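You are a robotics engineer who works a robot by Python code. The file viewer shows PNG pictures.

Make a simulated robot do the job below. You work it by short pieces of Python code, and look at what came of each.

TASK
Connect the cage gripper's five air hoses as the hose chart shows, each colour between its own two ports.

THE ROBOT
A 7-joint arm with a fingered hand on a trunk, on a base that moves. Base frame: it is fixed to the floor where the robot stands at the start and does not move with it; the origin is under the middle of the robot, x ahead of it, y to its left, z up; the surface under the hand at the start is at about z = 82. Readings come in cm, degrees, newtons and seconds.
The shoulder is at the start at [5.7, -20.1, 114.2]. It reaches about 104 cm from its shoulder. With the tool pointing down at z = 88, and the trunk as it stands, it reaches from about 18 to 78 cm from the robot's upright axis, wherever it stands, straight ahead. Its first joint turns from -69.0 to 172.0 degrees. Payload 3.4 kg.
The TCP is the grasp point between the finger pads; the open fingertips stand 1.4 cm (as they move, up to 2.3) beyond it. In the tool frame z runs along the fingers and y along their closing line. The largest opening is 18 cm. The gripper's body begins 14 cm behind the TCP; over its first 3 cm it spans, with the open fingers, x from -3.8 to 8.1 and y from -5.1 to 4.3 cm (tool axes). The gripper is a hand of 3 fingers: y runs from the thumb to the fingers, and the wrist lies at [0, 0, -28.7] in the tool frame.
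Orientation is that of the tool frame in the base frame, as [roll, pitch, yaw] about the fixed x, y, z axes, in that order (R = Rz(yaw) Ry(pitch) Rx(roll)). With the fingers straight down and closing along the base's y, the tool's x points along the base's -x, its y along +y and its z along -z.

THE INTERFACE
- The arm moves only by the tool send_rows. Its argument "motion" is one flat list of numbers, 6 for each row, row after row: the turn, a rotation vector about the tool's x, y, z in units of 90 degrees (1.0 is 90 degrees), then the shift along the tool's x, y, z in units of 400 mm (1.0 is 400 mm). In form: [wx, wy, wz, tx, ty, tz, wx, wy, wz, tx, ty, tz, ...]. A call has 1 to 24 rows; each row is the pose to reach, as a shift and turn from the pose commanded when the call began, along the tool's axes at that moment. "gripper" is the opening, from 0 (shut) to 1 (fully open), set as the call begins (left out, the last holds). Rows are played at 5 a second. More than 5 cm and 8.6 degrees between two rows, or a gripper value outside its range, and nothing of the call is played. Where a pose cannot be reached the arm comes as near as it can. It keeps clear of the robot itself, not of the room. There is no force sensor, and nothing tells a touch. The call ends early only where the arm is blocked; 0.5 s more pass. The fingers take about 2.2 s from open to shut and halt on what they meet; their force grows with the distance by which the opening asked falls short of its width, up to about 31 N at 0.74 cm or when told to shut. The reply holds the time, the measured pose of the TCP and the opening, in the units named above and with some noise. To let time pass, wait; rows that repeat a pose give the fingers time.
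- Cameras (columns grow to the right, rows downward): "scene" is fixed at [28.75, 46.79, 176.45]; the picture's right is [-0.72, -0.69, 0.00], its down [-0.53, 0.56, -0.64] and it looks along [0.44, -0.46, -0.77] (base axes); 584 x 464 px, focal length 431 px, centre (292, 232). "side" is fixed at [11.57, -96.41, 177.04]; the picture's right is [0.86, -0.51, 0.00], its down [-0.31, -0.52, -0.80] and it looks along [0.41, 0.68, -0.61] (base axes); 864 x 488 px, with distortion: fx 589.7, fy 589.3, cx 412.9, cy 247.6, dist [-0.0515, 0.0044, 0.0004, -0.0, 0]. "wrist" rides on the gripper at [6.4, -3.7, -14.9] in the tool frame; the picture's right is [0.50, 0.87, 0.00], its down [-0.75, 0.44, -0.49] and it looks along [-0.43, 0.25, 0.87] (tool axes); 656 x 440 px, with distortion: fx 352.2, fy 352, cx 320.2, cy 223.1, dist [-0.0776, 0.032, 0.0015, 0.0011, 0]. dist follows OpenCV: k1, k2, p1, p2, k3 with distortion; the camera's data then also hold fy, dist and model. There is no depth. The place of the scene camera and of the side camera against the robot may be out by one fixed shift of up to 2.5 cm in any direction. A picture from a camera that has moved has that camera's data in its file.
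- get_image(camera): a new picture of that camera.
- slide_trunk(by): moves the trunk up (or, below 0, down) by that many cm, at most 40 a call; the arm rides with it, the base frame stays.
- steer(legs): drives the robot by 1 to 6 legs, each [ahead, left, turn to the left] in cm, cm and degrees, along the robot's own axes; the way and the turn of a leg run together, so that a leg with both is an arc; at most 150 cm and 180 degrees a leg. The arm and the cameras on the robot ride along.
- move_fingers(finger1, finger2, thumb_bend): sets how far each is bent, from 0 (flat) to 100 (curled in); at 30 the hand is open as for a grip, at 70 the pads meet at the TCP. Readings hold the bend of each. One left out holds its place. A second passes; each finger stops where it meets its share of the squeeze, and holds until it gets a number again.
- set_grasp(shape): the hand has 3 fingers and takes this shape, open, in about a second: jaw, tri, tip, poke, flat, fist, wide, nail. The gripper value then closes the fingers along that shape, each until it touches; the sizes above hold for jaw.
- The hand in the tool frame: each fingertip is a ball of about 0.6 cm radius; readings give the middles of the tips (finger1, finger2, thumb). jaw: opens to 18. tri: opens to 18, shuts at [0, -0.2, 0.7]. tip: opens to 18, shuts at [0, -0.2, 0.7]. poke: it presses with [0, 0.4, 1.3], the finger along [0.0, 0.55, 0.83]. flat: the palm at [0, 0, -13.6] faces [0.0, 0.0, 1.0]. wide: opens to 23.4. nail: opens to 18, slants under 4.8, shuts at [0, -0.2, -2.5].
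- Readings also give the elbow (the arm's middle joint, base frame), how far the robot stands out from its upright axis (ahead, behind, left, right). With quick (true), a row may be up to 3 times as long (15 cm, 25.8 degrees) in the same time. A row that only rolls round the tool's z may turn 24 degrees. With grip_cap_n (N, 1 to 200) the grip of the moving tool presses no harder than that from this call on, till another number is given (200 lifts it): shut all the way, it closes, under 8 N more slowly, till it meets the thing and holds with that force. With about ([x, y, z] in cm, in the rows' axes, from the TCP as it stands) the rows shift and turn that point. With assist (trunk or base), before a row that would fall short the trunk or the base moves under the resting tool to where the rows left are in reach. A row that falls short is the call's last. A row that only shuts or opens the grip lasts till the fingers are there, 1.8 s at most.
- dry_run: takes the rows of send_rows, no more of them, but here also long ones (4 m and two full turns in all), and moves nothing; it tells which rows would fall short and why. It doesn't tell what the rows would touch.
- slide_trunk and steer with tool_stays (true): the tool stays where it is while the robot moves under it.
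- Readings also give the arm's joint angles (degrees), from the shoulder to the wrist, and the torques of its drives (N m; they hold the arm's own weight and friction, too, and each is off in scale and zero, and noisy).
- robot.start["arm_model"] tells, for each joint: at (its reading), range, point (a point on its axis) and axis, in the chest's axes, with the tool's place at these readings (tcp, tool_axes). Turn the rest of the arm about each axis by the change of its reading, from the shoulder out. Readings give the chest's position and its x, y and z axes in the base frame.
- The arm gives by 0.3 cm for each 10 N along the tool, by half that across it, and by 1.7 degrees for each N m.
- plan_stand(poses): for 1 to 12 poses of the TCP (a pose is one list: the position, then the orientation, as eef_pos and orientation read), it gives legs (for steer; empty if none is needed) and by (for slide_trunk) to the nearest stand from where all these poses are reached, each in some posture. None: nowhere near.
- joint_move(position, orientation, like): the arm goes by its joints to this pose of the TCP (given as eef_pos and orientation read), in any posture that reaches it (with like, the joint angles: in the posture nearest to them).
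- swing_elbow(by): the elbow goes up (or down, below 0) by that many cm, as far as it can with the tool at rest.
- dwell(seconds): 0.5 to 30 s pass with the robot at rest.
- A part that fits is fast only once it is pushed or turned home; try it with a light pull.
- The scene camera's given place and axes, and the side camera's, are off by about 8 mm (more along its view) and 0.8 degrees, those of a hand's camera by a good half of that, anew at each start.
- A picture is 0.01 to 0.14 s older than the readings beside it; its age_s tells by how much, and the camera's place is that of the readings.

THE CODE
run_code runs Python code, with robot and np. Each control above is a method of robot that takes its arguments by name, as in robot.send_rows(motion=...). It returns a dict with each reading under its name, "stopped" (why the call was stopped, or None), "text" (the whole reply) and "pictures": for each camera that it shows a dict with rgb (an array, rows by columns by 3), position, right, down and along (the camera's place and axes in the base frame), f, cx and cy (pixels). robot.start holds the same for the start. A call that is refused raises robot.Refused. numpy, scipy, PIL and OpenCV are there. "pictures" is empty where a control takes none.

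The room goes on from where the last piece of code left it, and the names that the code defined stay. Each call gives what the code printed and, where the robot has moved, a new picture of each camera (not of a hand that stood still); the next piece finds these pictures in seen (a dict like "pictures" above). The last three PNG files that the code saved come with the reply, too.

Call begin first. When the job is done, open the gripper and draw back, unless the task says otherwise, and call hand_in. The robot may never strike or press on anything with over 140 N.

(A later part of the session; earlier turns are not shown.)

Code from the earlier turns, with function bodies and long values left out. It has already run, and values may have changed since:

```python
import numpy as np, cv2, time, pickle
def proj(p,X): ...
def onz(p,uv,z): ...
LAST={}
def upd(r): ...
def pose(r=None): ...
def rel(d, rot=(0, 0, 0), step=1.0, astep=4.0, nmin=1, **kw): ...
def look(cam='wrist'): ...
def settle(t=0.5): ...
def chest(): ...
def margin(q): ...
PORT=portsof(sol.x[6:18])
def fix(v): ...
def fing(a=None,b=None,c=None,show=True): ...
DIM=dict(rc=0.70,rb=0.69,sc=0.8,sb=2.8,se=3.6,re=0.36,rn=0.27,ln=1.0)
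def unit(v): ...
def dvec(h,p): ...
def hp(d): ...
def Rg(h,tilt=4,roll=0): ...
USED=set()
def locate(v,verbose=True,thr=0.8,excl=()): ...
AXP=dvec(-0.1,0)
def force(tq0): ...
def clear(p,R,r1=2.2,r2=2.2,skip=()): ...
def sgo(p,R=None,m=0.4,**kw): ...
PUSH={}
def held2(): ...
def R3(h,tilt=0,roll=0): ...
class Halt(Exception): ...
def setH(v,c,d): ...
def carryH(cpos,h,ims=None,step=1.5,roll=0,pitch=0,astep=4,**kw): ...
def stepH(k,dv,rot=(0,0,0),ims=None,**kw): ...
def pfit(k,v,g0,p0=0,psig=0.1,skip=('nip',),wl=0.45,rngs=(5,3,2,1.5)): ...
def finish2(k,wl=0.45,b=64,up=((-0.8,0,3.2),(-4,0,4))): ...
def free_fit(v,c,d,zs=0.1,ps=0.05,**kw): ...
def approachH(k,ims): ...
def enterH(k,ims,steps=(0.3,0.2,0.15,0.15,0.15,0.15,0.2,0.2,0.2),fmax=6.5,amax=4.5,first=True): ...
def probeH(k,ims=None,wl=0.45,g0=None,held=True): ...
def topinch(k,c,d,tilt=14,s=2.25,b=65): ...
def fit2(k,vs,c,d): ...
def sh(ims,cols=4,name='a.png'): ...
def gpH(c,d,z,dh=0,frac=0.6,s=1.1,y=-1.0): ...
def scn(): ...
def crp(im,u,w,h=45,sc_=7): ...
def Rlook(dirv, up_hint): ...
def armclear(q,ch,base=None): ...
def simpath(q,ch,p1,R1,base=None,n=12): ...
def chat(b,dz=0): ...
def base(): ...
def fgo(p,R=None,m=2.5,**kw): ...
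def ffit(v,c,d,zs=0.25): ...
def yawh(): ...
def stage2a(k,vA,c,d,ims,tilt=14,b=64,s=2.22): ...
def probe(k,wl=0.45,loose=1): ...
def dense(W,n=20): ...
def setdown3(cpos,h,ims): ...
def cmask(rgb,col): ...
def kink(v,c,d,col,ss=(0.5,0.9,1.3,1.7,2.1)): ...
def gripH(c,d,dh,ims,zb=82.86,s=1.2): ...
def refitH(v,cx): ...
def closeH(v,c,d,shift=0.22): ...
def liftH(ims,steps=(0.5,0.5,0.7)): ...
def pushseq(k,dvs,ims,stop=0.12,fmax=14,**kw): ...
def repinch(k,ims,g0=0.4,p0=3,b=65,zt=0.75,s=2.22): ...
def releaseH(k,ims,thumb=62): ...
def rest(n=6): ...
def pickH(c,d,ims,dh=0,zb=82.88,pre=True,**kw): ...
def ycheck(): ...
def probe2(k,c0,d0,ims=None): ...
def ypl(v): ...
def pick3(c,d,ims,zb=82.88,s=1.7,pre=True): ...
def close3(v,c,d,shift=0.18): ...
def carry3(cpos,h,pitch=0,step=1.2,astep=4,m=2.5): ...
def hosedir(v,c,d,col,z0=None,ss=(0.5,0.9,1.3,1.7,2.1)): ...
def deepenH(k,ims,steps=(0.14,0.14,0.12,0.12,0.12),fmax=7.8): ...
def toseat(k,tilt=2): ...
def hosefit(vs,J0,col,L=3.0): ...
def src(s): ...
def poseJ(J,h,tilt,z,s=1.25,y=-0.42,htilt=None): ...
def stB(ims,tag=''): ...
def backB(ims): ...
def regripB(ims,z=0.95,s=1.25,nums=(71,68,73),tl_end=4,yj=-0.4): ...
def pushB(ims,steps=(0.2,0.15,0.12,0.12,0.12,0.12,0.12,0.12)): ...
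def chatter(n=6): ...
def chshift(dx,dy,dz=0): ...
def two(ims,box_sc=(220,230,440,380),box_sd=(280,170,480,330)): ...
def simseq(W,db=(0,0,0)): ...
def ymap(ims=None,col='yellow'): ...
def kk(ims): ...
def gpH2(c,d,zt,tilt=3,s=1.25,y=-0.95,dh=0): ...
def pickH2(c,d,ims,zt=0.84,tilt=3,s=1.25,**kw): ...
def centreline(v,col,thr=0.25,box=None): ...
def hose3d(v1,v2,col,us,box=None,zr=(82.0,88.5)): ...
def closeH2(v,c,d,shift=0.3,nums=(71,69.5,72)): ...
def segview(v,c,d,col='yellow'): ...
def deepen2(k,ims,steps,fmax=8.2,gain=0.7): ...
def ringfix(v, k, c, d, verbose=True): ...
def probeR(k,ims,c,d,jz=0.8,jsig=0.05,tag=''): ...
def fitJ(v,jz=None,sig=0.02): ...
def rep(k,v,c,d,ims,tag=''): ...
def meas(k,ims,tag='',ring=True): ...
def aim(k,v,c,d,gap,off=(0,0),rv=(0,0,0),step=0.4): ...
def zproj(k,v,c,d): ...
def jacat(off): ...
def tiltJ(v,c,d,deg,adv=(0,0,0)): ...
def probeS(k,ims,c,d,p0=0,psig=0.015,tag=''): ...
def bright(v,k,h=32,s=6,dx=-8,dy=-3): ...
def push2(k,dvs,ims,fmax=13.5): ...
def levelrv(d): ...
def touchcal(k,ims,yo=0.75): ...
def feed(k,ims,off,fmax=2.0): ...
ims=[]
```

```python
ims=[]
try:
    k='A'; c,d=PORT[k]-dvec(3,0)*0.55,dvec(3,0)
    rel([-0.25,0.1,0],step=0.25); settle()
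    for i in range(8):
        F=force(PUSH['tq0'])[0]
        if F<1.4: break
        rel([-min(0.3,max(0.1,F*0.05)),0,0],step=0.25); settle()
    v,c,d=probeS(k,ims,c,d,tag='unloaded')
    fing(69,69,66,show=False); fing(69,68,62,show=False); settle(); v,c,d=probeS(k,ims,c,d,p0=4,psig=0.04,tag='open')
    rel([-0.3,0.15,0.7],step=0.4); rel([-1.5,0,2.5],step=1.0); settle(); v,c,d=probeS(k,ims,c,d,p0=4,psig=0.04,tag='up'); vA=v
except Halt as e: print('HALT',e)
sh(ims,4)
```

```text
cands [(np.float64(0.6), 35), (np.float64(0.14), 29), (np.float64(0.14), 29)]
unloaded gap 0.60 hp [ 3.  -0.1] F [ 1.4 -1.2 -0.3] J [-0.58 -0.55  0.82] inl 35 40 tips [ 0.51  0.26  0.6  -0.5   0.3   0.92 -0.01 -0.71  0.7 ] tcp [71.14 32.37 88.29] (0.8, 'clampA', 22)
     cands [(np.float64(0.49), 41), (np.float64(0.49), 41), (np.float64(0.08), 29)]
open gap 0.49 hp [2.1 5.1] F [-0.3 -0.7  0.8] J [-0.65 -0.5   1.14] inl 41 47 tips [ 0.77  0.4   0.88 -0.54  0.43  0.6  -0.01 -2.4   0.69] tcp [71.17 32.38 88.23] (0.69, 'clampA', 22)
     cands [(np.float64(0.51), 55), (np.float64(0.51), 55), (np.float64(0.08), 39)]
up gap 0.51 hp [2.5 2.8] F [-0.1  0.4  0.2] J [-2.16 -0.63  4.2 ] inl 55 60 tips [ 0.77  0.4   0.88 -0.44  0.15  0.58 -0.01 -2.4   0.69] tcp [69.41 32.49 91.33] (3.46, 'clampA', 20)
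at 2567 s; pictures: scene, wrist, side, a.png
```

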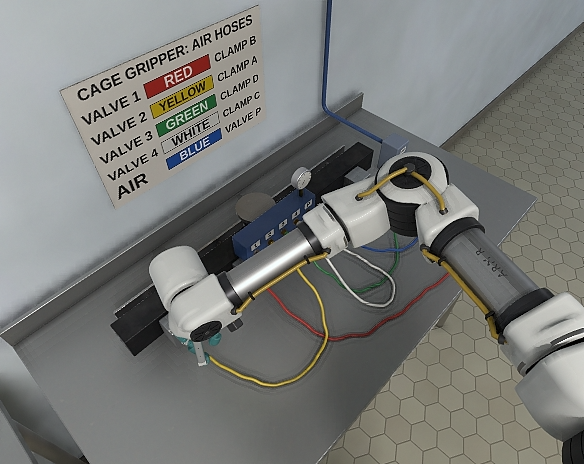

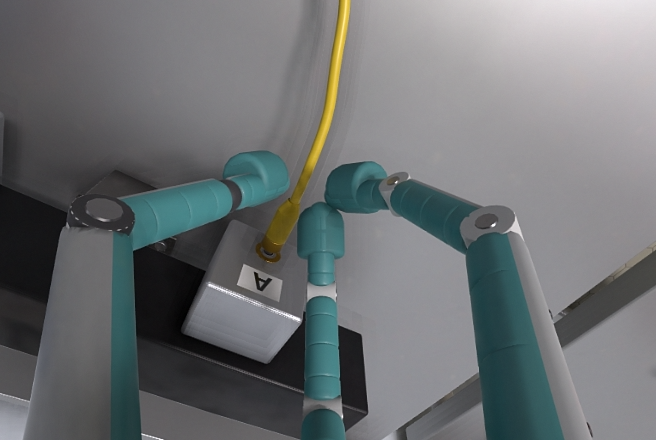

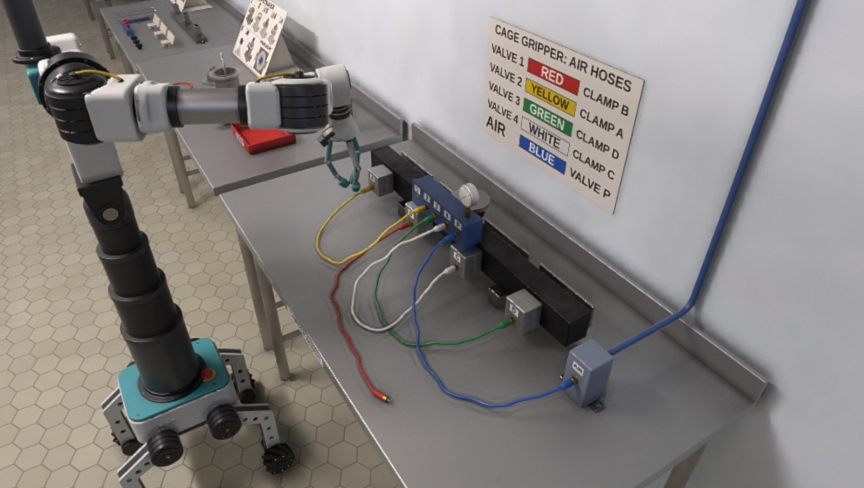

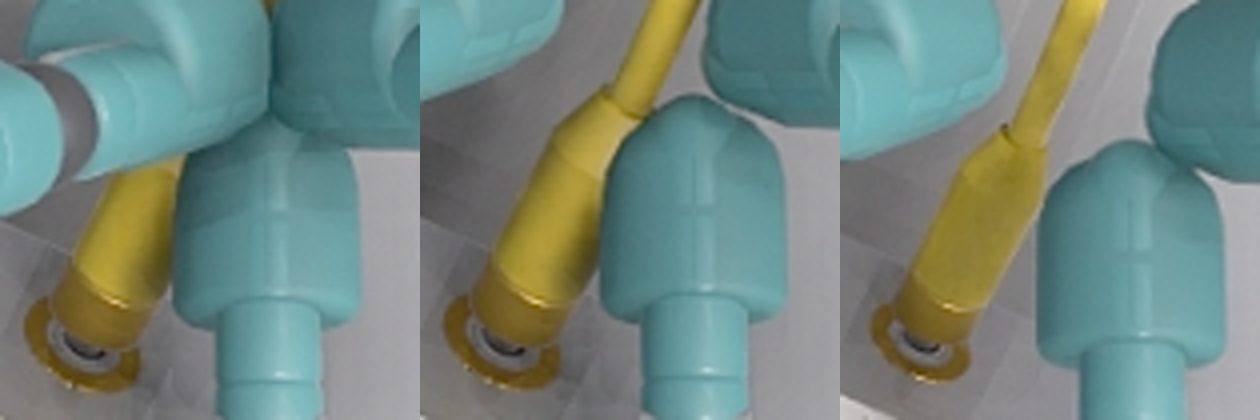

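```python
ims=[]
try:
    v,c,d=stage2a('A',vA,c,d,ims,tilt=14,b=64)
    c,d=pfit('A',v,0.45,5.5); ims.append(bright(v,'A',30,6))
except Halt as e: print('HALT',e)
sh(ims,4)
```

```text
(64, 64, 0) [[1.67, 0.9, 0.84], [-1.72, 0.92, 0.72], [0.04, -12.26, -0.73]] [64.0, 64.0, 25.0] None
gap 0.46 off [-0.07  0.02] hp [2.1 3.5] inl 80 97 c [0.23 2.8  3.37] at y=.62 [0.15 0.62 2.97]
clear [(0.72, 'clampA', 19), (6.04, 'beam', 19), (12.52, 'clampB', 25)]
gap 0.41 off [-0.04 -0.08] hp [2.4 4.6] inl 105 120 c [0.09 2.65 1.77] at y=.62 [0.01 0.62 1.43]
clear [(0.67, 'clampA', 19), (5.99, 'beam', 19), (12.33, 'clampB', 26)]
gap 0.45 off [-0.04 -0.07] hp [2.4 4.6] inl 113 120 c [0.06 2.9  1.2 ] at y=.62 [-0.03  0.62  0.82]
[-0.252  0.111  0.399] [[1.67, 0.9, 0.84], [-1.72, 0.92, 0.72], [-0.02, -13.84, -1.44]]
gap 0.46 off [-0.03 -0.05] hp [2.1 3.8] inl 53 60 c [0.07 2.89 1.18] at y=.62 [-0.01  0.62  0.77]
at 2578 s; pictures: scene, wrist, side, a.png
```

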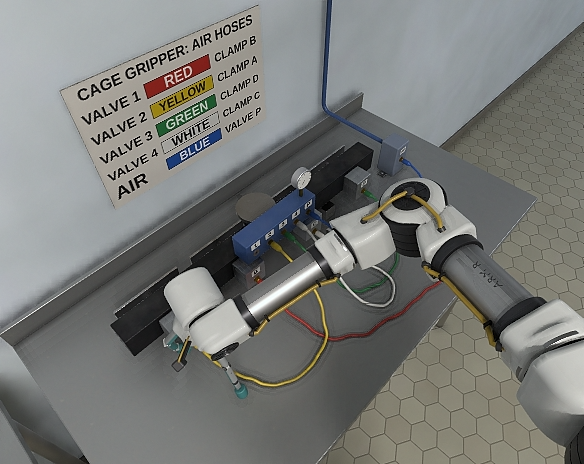

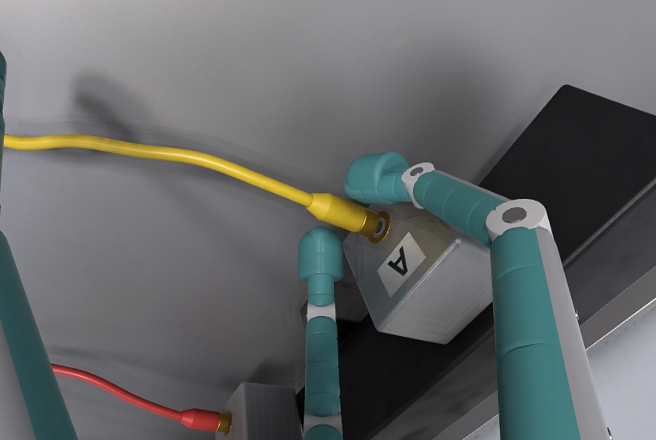

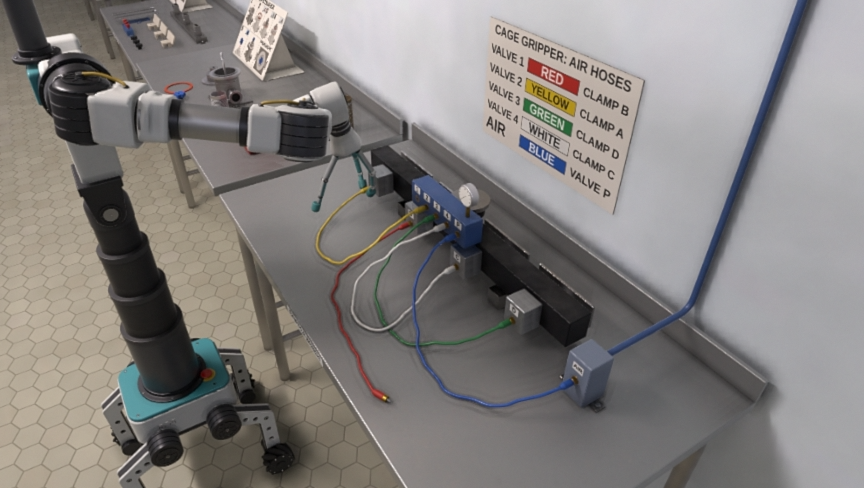

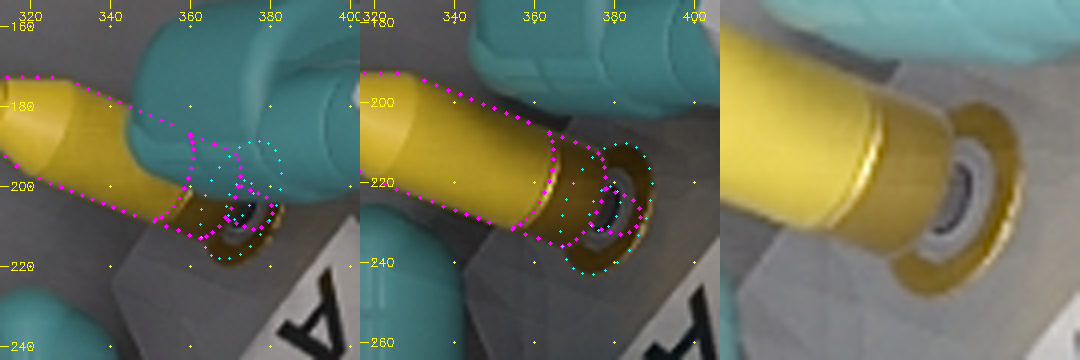

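```python
ims=[]
try:
    rel([0.03,0,-0.09],step=0.2); settle(); v=locate(fix(look()),verbose=False,excl=('A',)); c,d=pfit('A',v,0.45,4.5)
    PUSH['tq0']=np.array(LAST['joint torques']); fing(70,70); settle(); v,c,d=probe('A'); ims.append(bright(v,'A'))
    if not held2(): raise Halt('pinch')
    v,c,d=push2('A',[[0.35,0.06,0.16],[0.4,0.04,0.12],[0.35,0,0.06],[0.4,0,0.07]],ims)
except Halt as e: print('HALT',e)
sh(ims,5)
```

```text
gap 0.42 off [-0.08 -0.09] hp [2.7 5.1] inl 54 60 c [0.09 2.9  1.05] at y=.62 [-0.01  0.62  0.69]
(70, 70, None) [[1.02, 0.4, 0.94], [-1.01, 0.37, 0.86], [-0.02, -13.84, -1.44]] [68.0, 68.0, 0.0] None
gap 0.53 inl 24 off [-0.05  0.04] hp [-0.6 -0.7] F [-3.4 -0.8 -0.9] tips [ 1.02  0.4   0.94 -1.01  0.37  0.86] s 2.25 piv [0.13 0.47] tcp [72.63 31.9  87.95]
gap 0.41 inl 27 off [-0.06  0.04] hp [0.2 0.8] F [ 0.6 -0.5  1.5] tips [ 0.94  0.22  0.89 -0.96  0.23  0.89] s 2.24 piv [0.07 0.58] tcp [72.91 31.92 88.03]
gap 0.45 inl 26 off [0.02 0.04] hp [-0.1 -0.7] F [4.2 0.3 1.3] tips [ 1.04  0.02  0.78 -0.91 -0.16  0.88] s 2.21 piv [0.05 0.51] tcp [73.18 32.03 88.1 ]
gap 0.39 inl 26 off [-0.06  0.02] hp [-0.   0.5] F [6.4 0.4 1.2] tips [ 1.03 -0.16  0.74 -1.12 -0.26  0.8 ] s 2.18 piv [-0.07  0.71] tcp [73.38 32.07 88.26]
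gap 0.35 inl 27 off [-0.03  0.05] hp [-1.8 -1.3] F [ 9.3 -0.1  1.6] tips [ 1.19 -0.4   0.81 -0.97 -0.47  0.8 ] s 2.16 piv [0.04 0.55] tcp [73.68 32.06 88.26]
at 2587 s; pictures: scene, wrist, side, a.png
```

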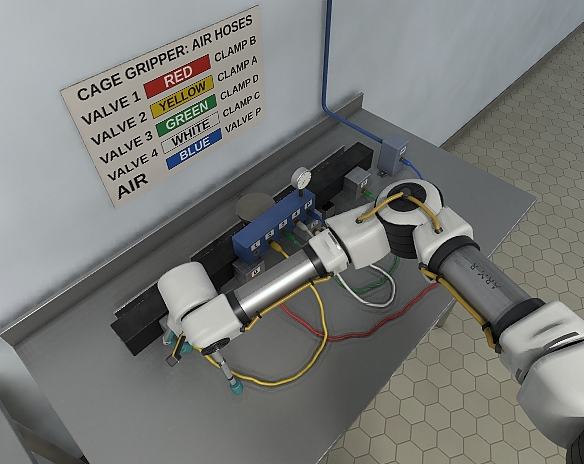

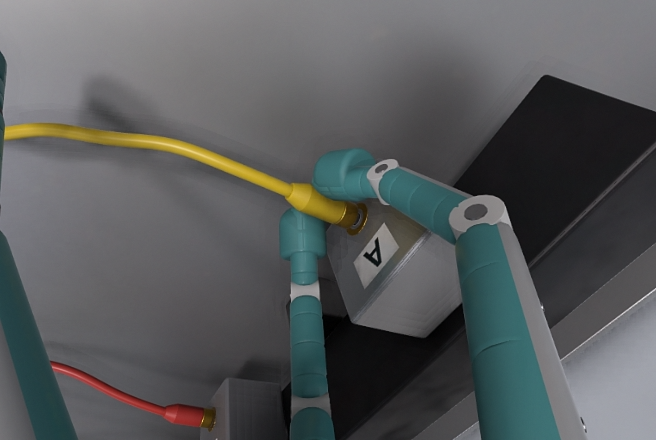

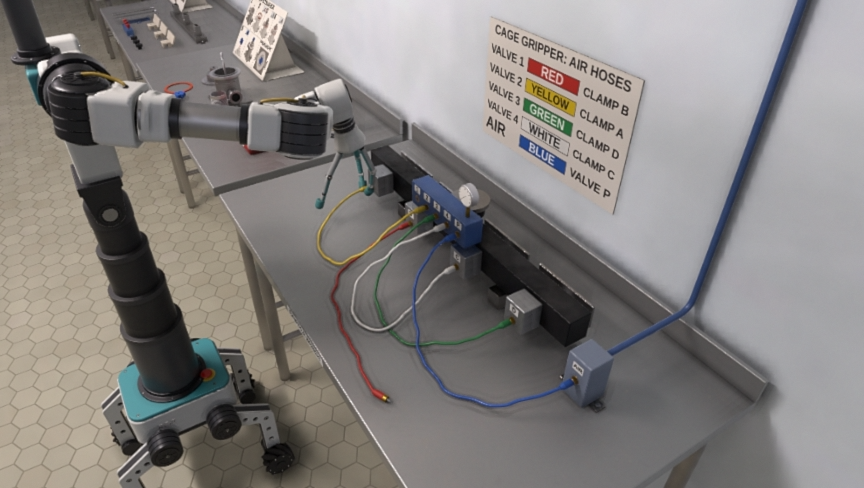

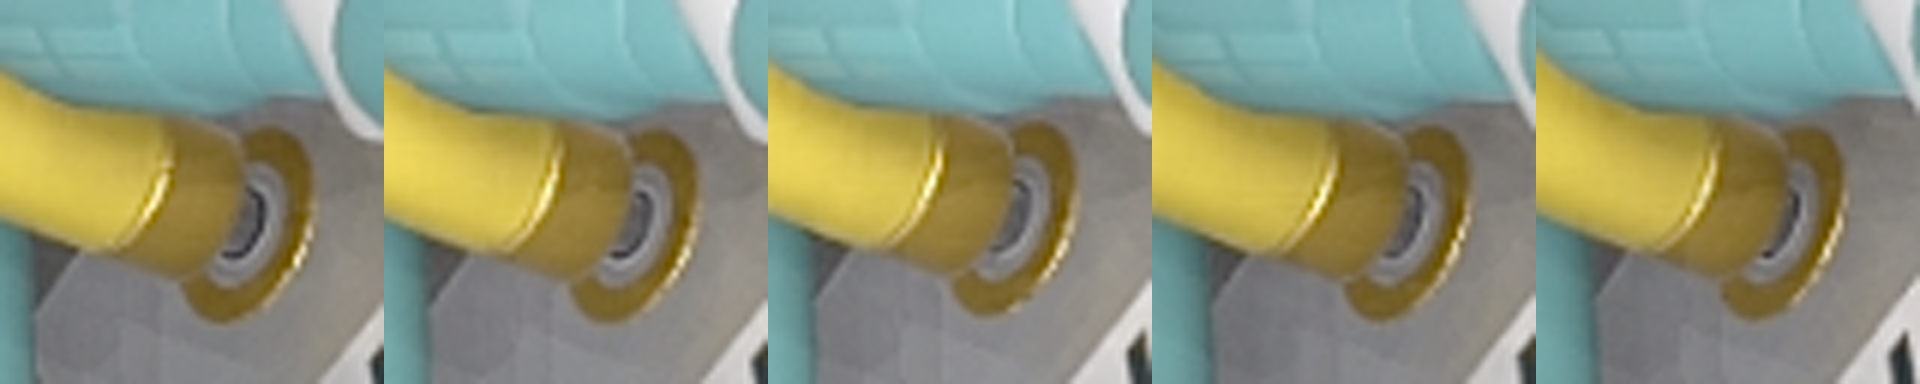

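```python
ims=[]
try:
    v,c,d=push2('A',[[0.3,-0.04,0.02],[0.25,0,0.02],[0.2,0,0]],ims,fmax=12.8)
except Halt as e: print('HALT',e)
sh(ims,5)
```

```text
gap 0.30 inl 26 off [-0.03 -0.02] hp [-0.4  1.7] F [11.4 -0.   1.1] tips [ 1.08 -0.63  0.68 -1.1  -0.63  0.62] s 2.17 piv [-0.04  0.69] tcp [73.9  32.08 88.25]
gap 0.23 inl 23 off [-0.03  0.05] hp [-2.3 -1.8] F [12.4 -0.2  1.3] tips [ 1.07 -0.71  0.76 -1.1  -0.63  0.62] s 2.07 piv [0.06 0.46] tcp [74.15 32.05 88.23]
gap -0.09 inl 24 off [-0.04 -0.01] hp [ 0.1 -0.1] F [ 9.2 -0.3  2.2] tips [ 0.95 -0.57  0.69 -1.1  -0.63  0.62] s 2.05 piv [-0.03  0.64] tcp [74.39 32.05 88.27]
at 2590 s; pictures: scene, wrist, side, a.png
```

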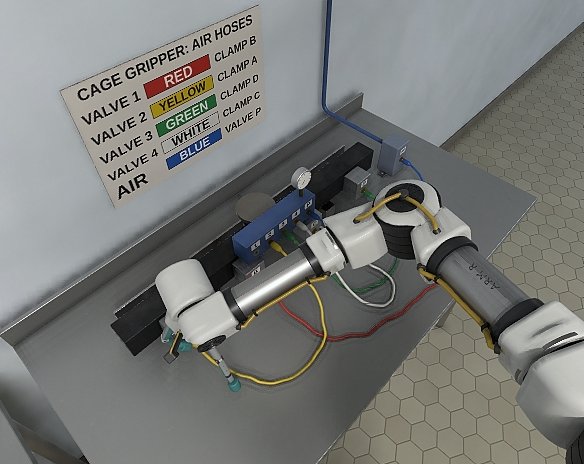

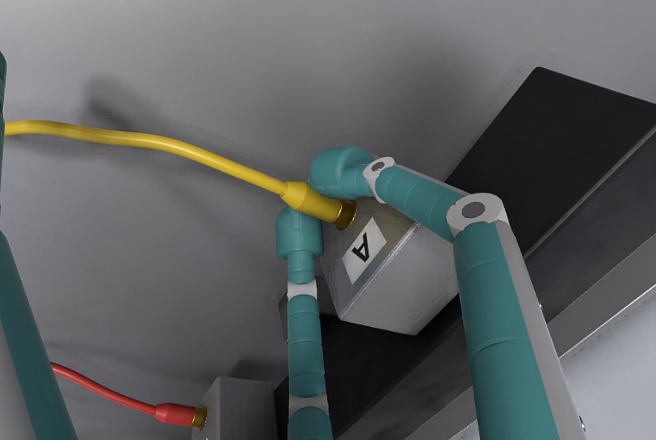

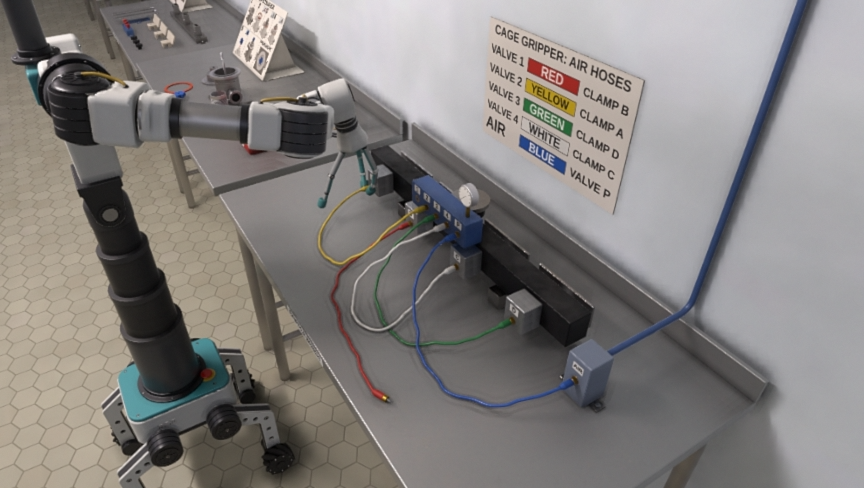

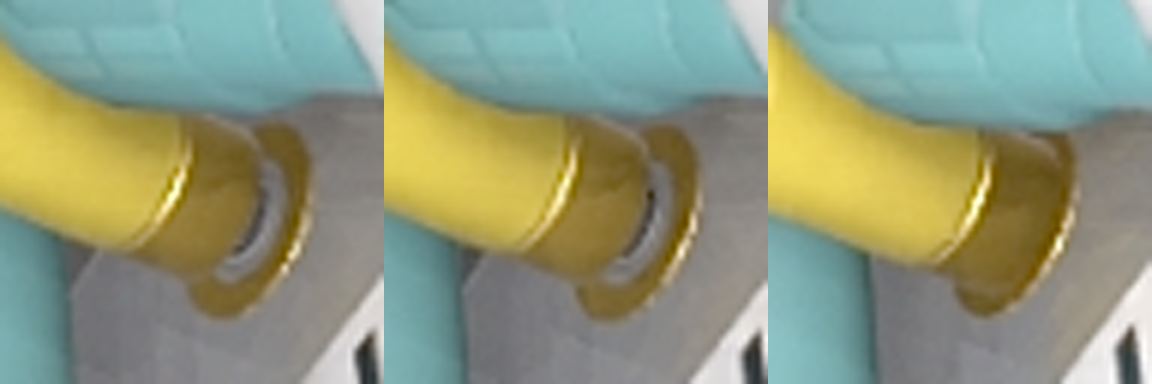

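```python
ims=[]
try:
    rel([0.12,0,0],step=0.25); settle(); v,c,d=probe('A')
    ims=finish2('A',b=64,up=((-0.8,0,3.2),(-4,0,5))); print(USED)
    fing(69,69,62)
except Halt as e: print('HALT',e)
sh(ims,4)
```

```text
gap -0.11 inl 26 off [-0.06  0.03] hp [-1.1 -0.9] F [11.1  0.   1.4] tips [ 0.95 -0.57  0.69 -1.1  -0.63  0.62] s 1.98 piv [-0.03  0.63] tcp [74.47 32.06 88.33]
gap -0.11 inl 25 off [-0.03 -0.01] hp [1.3 0.8] F [-2.4 -0.8  2.6] tips [ 1.04  0.08  0.86 -1.02  0.09  0.92] s 2.26 piv [-0.02  0.81] tcp [73.48 31.99 88.23]
gap -0.21 inl 21 off [-0.03  0.06] hp [ 1.3 -1.3] F [-8.5 -0.4  2.9] tips [ 1.02  0.72  1.01 -1.    0.59  1.03] s 2.39 piv [-0.06  0.96] tcp [72.83 32.03 88.4 ]
gap -0.18 inl 37 off [-0.01  0.04] hp [0.7 1.1] F [ 0.2 -0.2 -0.2] tips [ 1.74  1.    0.68 -1.76  1.06  0.65] s 2.60 piv [-0.01  1.16] tcp [72.21 32.03 88.37]
DONE A gaps -0.10920927188027463 -0.21333348150146492 -0.17689856636702928
{'4', 'D', 'C', '2', 'A', '3', 'AIR', 'P', 'B'}
(69, 69, 62) [[0.77, 0.56, 0.67], [-0.83, 0.5, 0.67], [0.01, -4.44, 1.39]] [69.0, 69.0, 62.0] None
at 2602 s; pictures: scene, wrist, side, a.png
```

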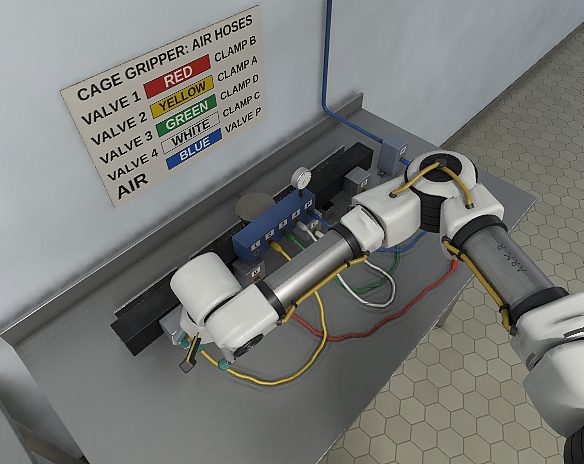

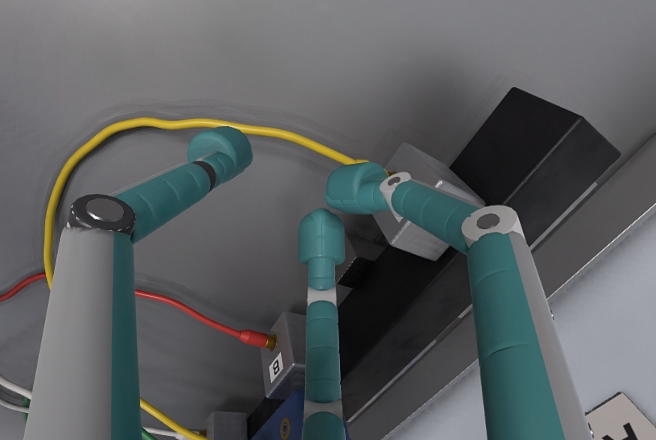

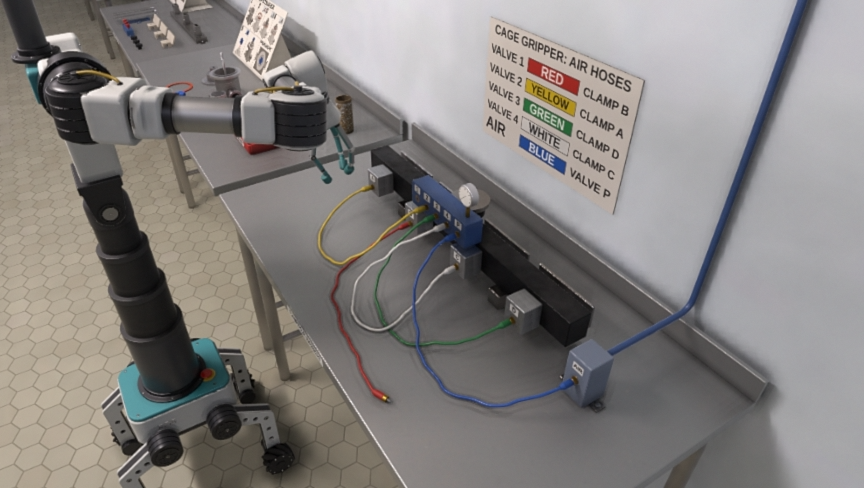

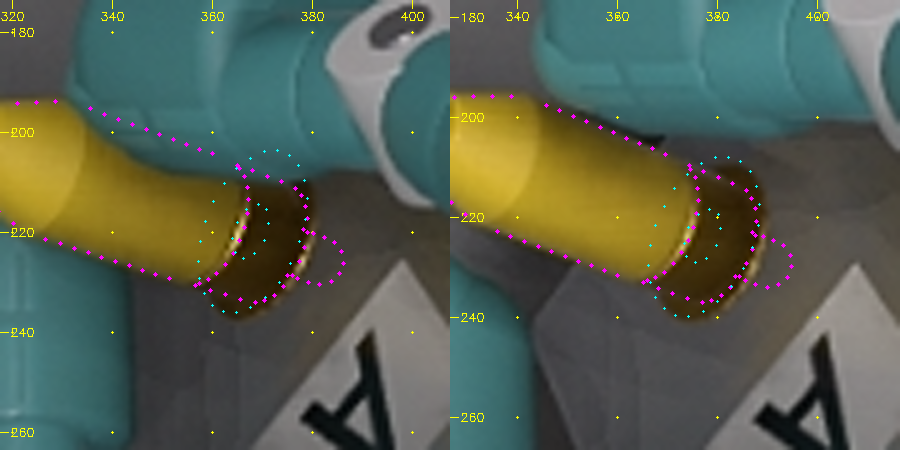

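```python
sgo([62,28,103],R3(-60),step=2.5,astep=6); rest()
vs_=look('scene'); print(onz(vs_,(455,258),82.7),onz(vs_,(452,268),82.7))
q0=np.array(LAST['joint angles']); ch=chest(); b0=base(); print(b0)
for bx_,by_ in [(9.9,10),(9.9,4),(7,4),(7,-2),(5,8)]:
    db=np.array([bx_-b0[0],by_-b0[1],0]); c_=(ch[0]+db,ch[1]); bb=b0+db; q=q0.copy(); print('base',bb)
    for p,R in [([47,-26,95],R3(-72)),([45.5,-26,83.5],R3(-72)),([48,-24,94],R3(-45)),([54,-12,103],R3(10)),([62,2,103],R3(25)),([71.5,9.7,96.2],R3(0,5)),([68,9.7,101],Rg(0,14)),([75,9.7,96],Rg(0,14))]:
        q,w,e=simpath(q,c_,np.array(p,float),R,bb); print('   ',p,np.round(q),w,'%.2f'%e,'minmargin %.0f'%margin(q).min())
```

```text
[ 44.303 -32.696  82.7  ] [ 43.187 -29.258  82.7  ]
[ 9.6  39.83  0.4 ]
base [ 9.9 10.   0.4]
    [47, -26, 95] [  87.   85. -103.  138.   77.  -79.   37.] (12.0, 'top') 0.00 minmargin 6
    [45.5, -26, 83.5] [  75.   81. -112.  132.   61.  -65.   41.] (0.5, 'top') 0.00 minmargin 12
    [48, -24, 94] [  87.   81. -104.  138.   76.  -78.   13.] (1.4, 'top') 0.00 minmargin 6
    [54, -12, 103] [ 96.  61. -97. 133.  91. -87. -28.] (11.7, 'top') 0.00 minmargin 11
    [62, 2, 103] [ 95.  36. -96. 115.  92. -86. -36.] (20.0, 'top') 0.00 minmargin 29
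    [71.5, 9.7, 96.2] [ 88.  21. -99.  93.  82. -79. -16.] (13.2, 'top') 0.00 minmargin 36
    [68, 9.7, 101] [ 86.  27. -93. 111.  71. -86.  86.] (13.6, 'top') 0.00 minmargin 29
    [75, 9.7, 96] [ 83.  22. -95.  95.  69. -79.  76.] (12.8, 'top') 0.00 minmargin 36
base [9.9 4.  0.4]
    [47, -26, 95] [  86.   78. -103.  142.   76.  -80.   47.] (12.0, 'top') 0.00 minmargin 2
    [45.5, -26, 83.5] [  74.   74. -112.  135.   58.  -68.   51.] (0.5, 'top') 0.00 minmargin 9
    [48, -24, 94] [  87.   74. -105.  140.   75.  -79.   24.] (1.4, 'top') 0.00 minmargin 4
    [54, -12, 103] [ 96.  53. -97. 133.  91. -86. -20.] (11.7, 'top') 0.00 minmargin 11
    [62, 2, 103] [ 95.  28. -96. 111.  92. -85. -32.] (20.0, 'top') 0.00 minmargin 30
    [71.5, 9.7, 96.2] [ 89.  13. -99.  87.  84. -79. -14.] (13.2, 'top') 0.00 minmargin 36
    [68, 9.7, 101] [ 87.  18. -94. 105.  72. -86.  89.] (13.6, 'top') 0.00 minmargin 29
    [75, 9.7, 96] [ 84.  14. -96.  89.  70. -79.  79.] (12.8, 'top') 0.00 minmargin 36
base [7.  4.  0.4]
    [47, -26, 95] [  87.   75. -102.  137.   78.  -80.   46.] (12.0, 'top') 0.00 minmargin 7
    [45.5, -26, 83.5] [  75.   71. -110.  131.   61.  -68.   49.] (0.5, 'top') 0.00 minmargin 13
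    [48, -24, 94] [  87.   71. -104.  136.   77.  -79.   22.] (1.4, 'top') 0.00 minmargin 8
    [54, -12, 103] [ 96.  51. -97. 128.  91. -86. -23.] (11.7, 'top') 0.00 minmargin 16
    [62, 2, 103] [ 95.  26. -95. 105.  93. -86. -36.] (20.0, 'top') 0.00 minmargin 29
    [71.5, 9.7, 96.2] [ 88.  10. -99.  80.  85. -79. -19.] (13.2, 'top') 0.00 minmargin 33
    [68, 9.7, 101] [ 88.  17. -94.  99.  73. -84.  85.] (13.6, 'top') 0.00 minmargin 31
    [75, 9.7, 96] [ 84.  11. -96.  82.  72. -78.  74.] (12.8, 'top') 0.00 minmargin 34
base [ 7.  -2.   0.4]
    [47, -26, 95] [  86.   67. -102.  139.   77.  -81.   55.] (12.0, 'top') 0.00 minmargin 5
    [45.5, -26, 83.5] [  74.   64. -110.  133.   60.  -71.   58.] (0.5, 'top') 0.00 minmargin 11
    [48, -24, 94] [  87.   63. -104.  137.   76.  -79.   31.] (1.4, 'top') 0.00 minmargin 7
    [54, -12, 103] [ 96.  42. -97. 126.  92. -85. -17.] (11.7, 'top') 0.00 minmargin 18
    [62, 2, 103] [ 94.  18. -95. 100.  93. -85. -33.] (20.0, 'top') 0.00 minmargin 30
    [71.5, 9.7, 96.2] [ 88.   1. -99.  71.  86. -79. -19.] (13.2, 'top') 0.00 minmargin 24
    [68, 9.7, 101] [ 89.   8. -95.  92.  74. -83.  86.] (13.6, 'top') 0.00 minmargin 31
    [75, 9.7, 96] [ 85.   2. -97.  73.  73. -77.  74.] (12.8, 'top') 0.00 minmargin 25
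base [5.  8.  0.4]
    [47, -26, 95] [  87.   77. -102.  132.   80.  -79.   38.] (12.0, 'top') 0.00 minmargin 12
    [45.5, -26, 83.5] [  76.   73. -109.  126.   65.  -67.   41.] (0.5, 'top') 0.00 minmargin 18
    [48, -24, 94] [  87.   73. -103.  131.   79.  -78.   14.] (1.4, 'top') 0.00 minmargin 13
    [54, -12, 103] [ 96.  54. -97. 124.  91. -86. -30.] (11.7, 'top') 0.00 minmargin 20
    [62, 2, 103] [ 95.  30. -96. 104.  93. -86. -42.] (20.0, 'top') 0.00 minmargin 29
    [71.5, 9.7, 96.2] [ 88.  13. -98.  79.  85. -79. -23.] (13.2, 'top') 0.00 minmargin 36
    [68, 9.7, 101] [ 88.  21. -94.  99.  73. -83.  80.] (13.6, 'top') 0.00 minmargin 32
    [75, 9.7, 96] [ 84.  15. -96.  81.  72. -77.  70.] (12.8, 'top') 0.00 minmargin 38
at 2604 s; pictures: scene, wrist, side
```

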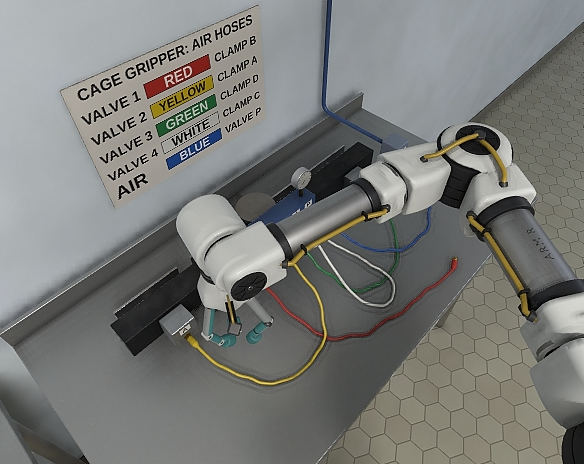

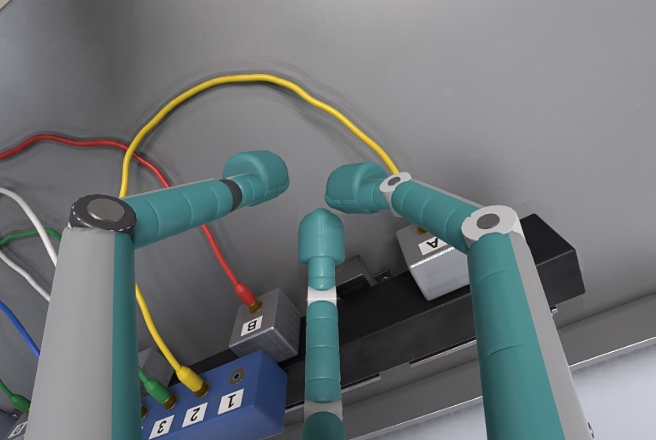

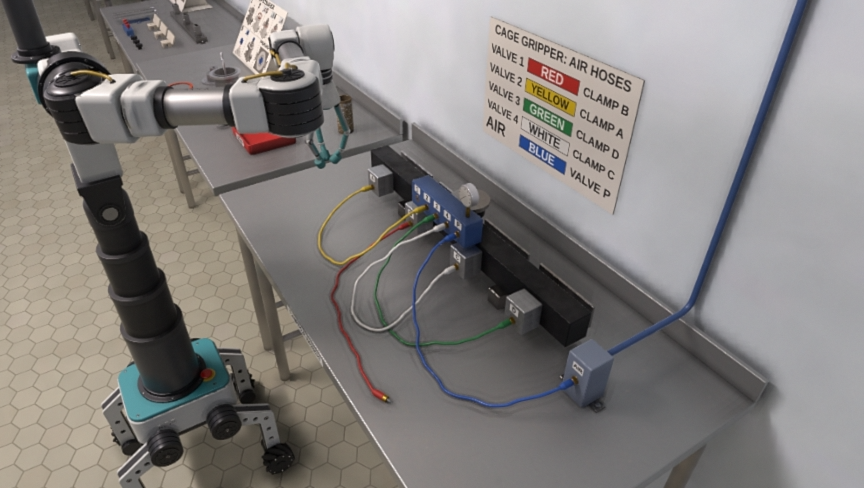

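```python
DIM.update(rb=0.675,re=0.38)
upd(robot.dwell(seconds=0.5)); print(pose(), base())
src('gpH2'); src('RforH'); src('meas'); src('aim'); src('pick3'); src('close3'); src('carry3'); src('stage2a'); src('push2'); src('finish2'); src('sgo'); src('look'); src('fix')
```

```text
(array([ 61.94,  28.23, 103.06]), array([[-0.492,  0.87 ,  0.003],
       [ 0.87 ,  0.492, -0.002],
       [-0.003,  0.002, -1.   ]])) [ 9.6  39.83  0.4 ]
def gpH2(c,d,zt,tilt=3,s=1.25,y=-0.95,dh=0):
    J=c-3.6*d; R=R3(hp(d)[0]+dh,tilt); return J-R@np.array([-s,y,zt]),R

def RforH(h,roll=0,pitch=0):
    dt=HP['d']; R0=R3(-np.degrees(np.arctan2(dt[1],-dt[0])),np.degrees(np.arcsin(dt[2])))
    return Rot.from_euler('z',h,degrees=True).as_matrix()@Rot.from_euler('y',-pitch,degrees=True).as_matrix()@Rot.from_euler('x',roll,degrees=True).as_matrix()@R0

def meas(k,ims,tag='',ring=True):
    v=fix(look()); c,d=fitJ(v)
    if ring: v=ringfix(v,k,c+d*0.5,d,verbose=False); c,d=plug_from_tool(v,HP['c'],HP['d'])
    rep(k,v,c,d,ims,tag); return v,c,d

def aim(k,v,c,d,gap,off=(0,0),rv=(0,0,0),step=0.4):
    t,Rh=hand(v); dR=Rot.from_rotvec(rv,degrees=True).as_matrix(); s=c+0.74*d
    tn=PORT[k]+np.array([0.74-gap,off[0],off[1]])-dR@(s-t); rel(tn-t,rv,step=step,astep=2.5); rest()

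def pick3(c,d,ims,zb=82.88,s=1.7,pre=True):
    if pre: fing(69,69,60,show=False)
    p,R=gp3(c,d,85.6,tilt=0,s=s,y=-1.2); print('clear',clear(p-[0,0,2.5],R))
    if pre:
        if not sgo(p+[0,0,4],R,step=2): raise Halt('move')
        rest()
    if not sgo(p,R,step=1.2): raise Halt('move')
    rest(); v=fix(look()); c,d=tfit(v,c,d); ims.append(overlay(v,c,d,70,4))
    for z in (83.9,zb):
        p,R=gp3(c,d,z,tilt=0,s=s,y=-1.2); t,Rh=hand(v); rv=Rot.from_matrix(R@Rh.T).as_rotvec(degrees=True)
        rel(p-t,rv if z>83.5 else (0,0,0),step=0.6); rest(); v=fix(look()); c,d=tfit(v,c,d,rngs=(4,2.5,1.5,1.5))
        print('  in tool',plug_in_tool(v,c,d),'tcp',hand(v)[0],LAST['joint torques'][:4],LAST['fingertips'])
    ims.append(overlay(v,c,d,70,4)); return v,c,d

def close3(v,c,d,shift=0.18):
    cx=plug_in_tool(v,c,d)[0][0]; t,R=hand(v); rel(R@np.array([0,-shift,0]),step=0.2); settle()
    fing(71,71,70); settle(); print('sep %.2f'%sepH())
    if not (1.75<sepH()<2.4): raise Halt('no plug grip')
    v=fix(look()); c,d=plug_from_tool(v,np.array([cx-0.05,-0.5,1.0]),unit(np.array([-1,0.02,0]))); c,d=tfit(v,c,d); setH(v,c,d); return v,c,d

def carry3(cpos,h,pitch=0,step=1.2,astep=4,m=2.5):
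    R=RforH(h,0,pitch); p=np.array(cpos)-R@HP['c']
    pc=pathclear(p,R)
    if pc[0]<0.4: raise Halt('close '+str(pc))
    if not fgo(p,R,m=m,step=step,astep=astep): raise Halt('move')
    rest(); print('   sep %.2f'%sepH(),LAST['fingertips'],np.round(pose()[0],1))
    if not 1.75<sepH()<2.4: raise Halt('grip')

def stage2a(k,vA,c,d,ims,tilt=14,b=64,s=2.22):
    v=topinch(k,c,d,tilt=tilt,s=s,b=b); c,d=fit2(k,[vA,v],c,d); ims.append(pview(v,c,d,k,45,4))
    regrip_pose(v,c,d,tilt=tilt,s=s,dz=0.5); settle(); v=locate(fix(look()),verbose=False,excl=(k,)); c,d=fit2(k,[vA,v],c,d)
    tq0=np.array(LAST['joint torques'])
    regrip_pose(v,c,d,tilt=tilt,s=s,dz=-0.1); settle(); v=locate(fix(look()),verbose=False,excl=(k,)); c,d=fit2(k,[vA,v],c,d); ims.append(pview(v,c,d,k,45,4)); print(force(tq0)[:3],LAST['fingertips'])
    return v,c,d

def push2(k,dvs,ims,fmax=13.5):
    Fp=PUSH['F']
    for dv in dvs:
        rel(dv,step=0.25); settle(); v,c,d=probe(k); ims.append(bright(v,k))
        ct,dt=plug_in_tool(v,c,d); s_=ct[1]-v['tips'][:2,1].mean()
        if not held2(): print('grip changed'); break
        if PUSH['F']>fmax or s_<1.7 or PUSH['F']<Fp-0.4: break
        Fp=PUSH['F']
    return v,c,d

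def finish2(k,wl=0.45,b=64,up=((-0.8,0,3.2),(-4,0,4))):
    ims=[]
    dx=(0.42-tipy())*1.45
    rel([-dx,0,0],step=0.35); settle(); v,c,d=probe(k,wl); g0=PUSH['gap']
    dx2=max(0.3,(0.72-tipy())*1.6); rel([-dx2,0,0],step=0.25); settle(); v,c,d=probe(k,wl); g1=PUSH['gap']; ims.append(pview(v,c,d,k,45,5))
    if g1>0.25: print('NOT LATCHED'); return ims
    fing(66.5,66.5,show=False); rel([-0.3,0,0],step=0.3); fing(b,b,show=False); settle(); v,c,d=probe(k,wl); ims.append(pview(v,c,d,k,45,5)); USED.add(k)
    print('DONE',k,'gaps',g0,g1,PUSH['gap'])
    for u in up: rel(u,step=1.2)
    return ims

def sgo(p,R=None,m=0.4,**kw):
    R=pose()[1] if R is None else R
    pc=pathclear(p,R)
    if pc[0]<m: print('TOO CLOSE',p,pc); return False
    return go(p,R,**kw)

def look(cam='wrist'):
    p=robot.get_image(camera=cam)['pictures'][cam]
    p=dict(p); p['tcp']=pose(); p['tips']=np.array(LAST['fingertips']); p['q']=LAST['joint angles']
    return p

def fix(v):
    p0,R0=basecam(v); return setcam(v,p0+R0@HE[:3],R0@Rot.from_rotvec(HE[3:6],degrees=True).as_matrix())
at 2605 s; pictures: scene, wrist, side
```

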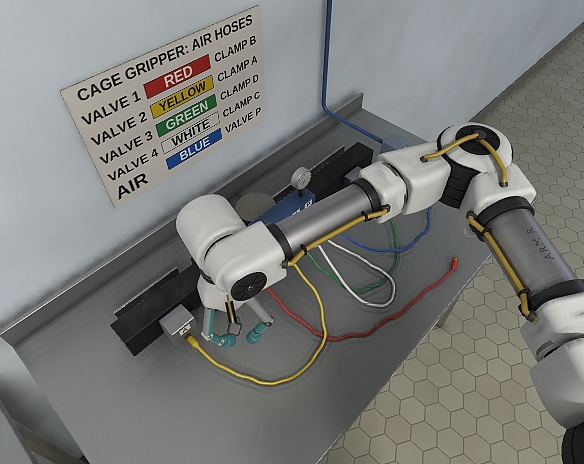

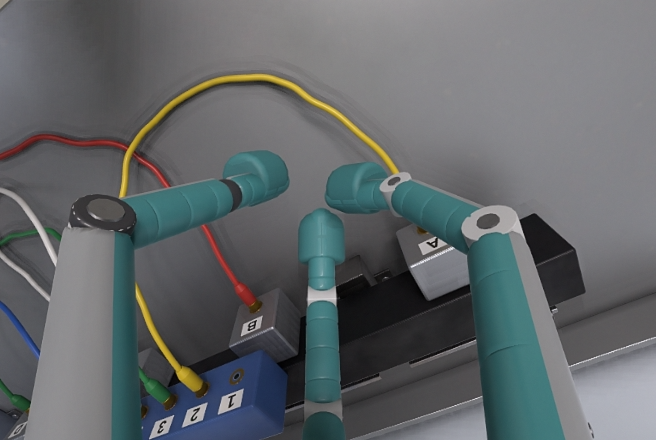

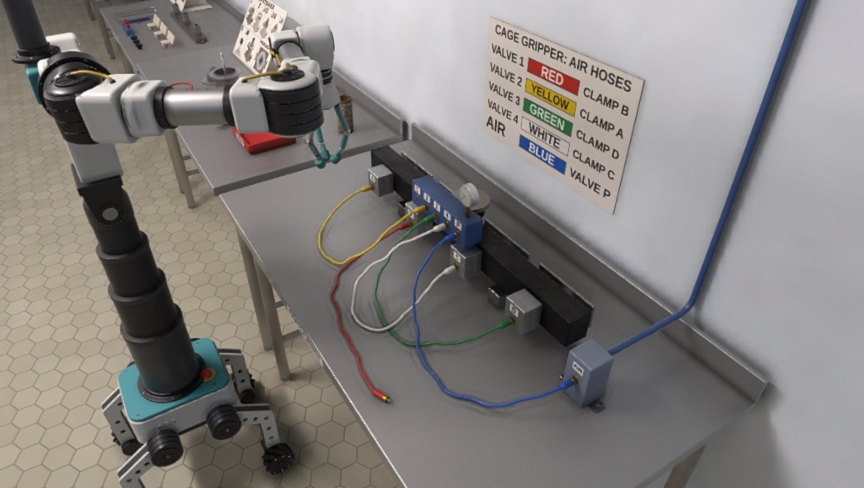

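```python
r=robot.steer(legs=[[-4,-32,0]]); upd(r); print(r['stopped'],pose()[0],base(),LAST['joint angles'])
try:
    print(simpath(np.array([45,-27,96.]),R3(-72)))
except Exception as e: print('err',e)
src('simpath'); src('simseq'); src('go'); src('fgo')
```

```text
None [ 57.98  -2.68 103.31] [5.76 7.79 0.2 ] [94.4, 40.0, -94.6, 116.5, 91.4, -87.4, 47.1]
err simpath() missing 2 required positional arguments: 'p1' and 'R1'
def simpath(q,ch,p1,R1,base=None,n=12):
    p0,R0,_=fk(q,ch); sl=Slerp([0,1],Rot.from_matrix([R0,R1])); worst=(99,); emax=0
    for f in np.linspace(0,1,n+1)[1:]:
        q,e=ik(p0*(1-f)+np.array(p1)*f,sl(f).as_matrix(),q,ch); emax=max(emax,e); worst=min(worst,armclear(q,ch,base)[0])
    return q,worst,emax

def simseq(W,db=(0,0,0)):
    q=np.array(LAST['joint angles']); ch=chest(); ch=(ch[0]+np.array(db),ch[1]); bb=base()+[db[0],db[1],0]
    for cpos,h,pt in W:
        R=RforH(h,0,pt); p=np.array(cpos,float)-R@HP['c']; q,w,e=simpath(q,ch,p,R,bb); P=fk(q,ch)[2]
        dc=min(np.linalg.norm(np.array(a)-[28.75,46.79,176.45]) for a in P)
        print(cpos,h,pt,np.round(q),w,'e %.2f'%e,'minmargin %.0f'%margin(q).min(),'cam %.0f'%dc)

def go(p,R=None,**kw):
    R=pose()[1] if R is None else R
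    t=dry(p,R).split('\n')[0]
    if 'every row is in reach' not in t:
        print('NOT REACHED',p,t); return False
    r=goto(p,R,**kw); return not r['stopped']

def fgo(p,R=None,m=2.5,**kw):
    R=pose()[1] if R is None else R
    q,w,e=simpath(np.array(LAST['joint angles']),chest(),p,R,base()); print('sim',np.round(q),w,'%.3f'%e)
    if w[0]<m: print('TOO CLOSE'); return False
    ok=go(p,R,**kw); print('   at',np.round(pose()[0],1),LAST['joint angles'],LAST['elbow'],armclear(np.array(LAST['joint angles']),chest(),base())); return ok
at 2608 s; pictures: scene, wrist, side
```

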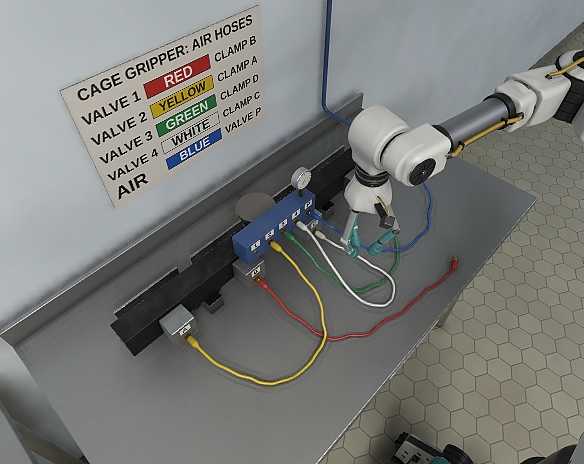

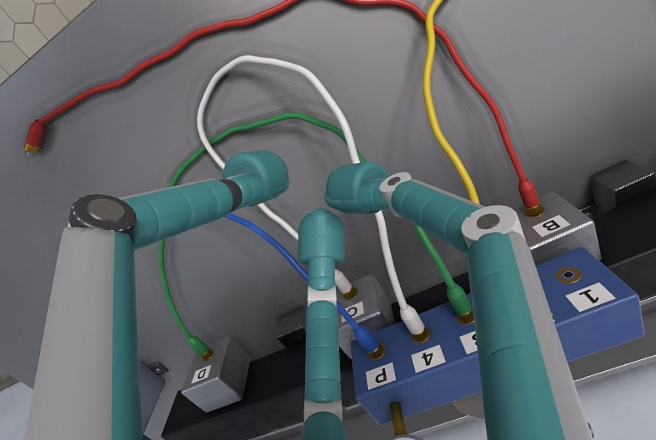

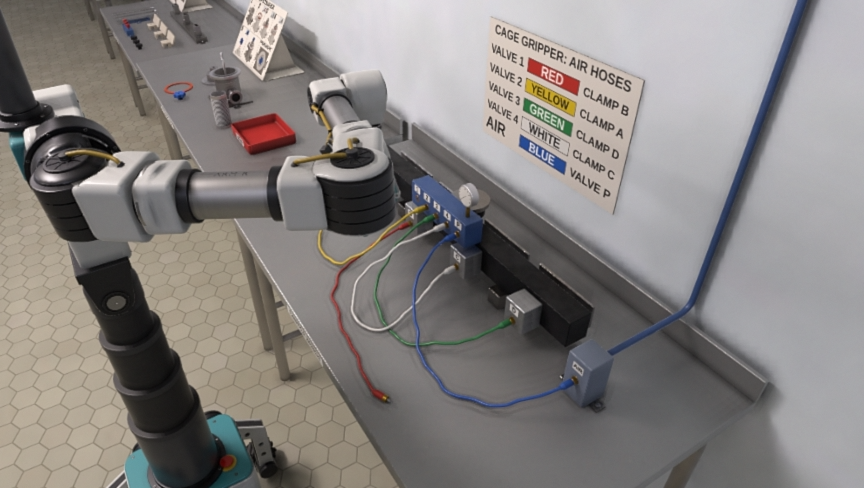

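```python
ok=fgo(np.array([43.5,-28.5,98.]),R3(-70),step=2.5)
if ok:
    ok=fgo(np.array([43.5,-28.5,90.]),R3(-70),step=2)
rest(); v=fix(look())
print(proj(v,np.array([44.3,-32.5,82.7])),proj(v,np.array([43.2,-29.3,82.7])))
```

```text
sim [  90.   86. -100.  137.   82.  -83.   32.] (15.0, 'top') 0.000
   at [ 43.4 -29.1  97.6] [86.0, 86.3, -95.9, 137.9, 82.0, -83.1, 32.6] [13.93, -50.55, 131.11] [(14.9, 'top'), (34.7, 'leg')]
sim [  78.   83. -103.  134.   71.  -74.   34.] (7.0, 'top') 0.000
   at [ 43.5 -28.5  90.1] [77.2, 82.7, -101.0, 134.8, 70.9, -74.7, 34.8] [15.97, -49.75, 129.77] [(7.3, 'top'), (31.0, 'leg')]
[284.054 199.352] [308.692 159.487]
at 2613 s; pictures: scene, wrist, side
```

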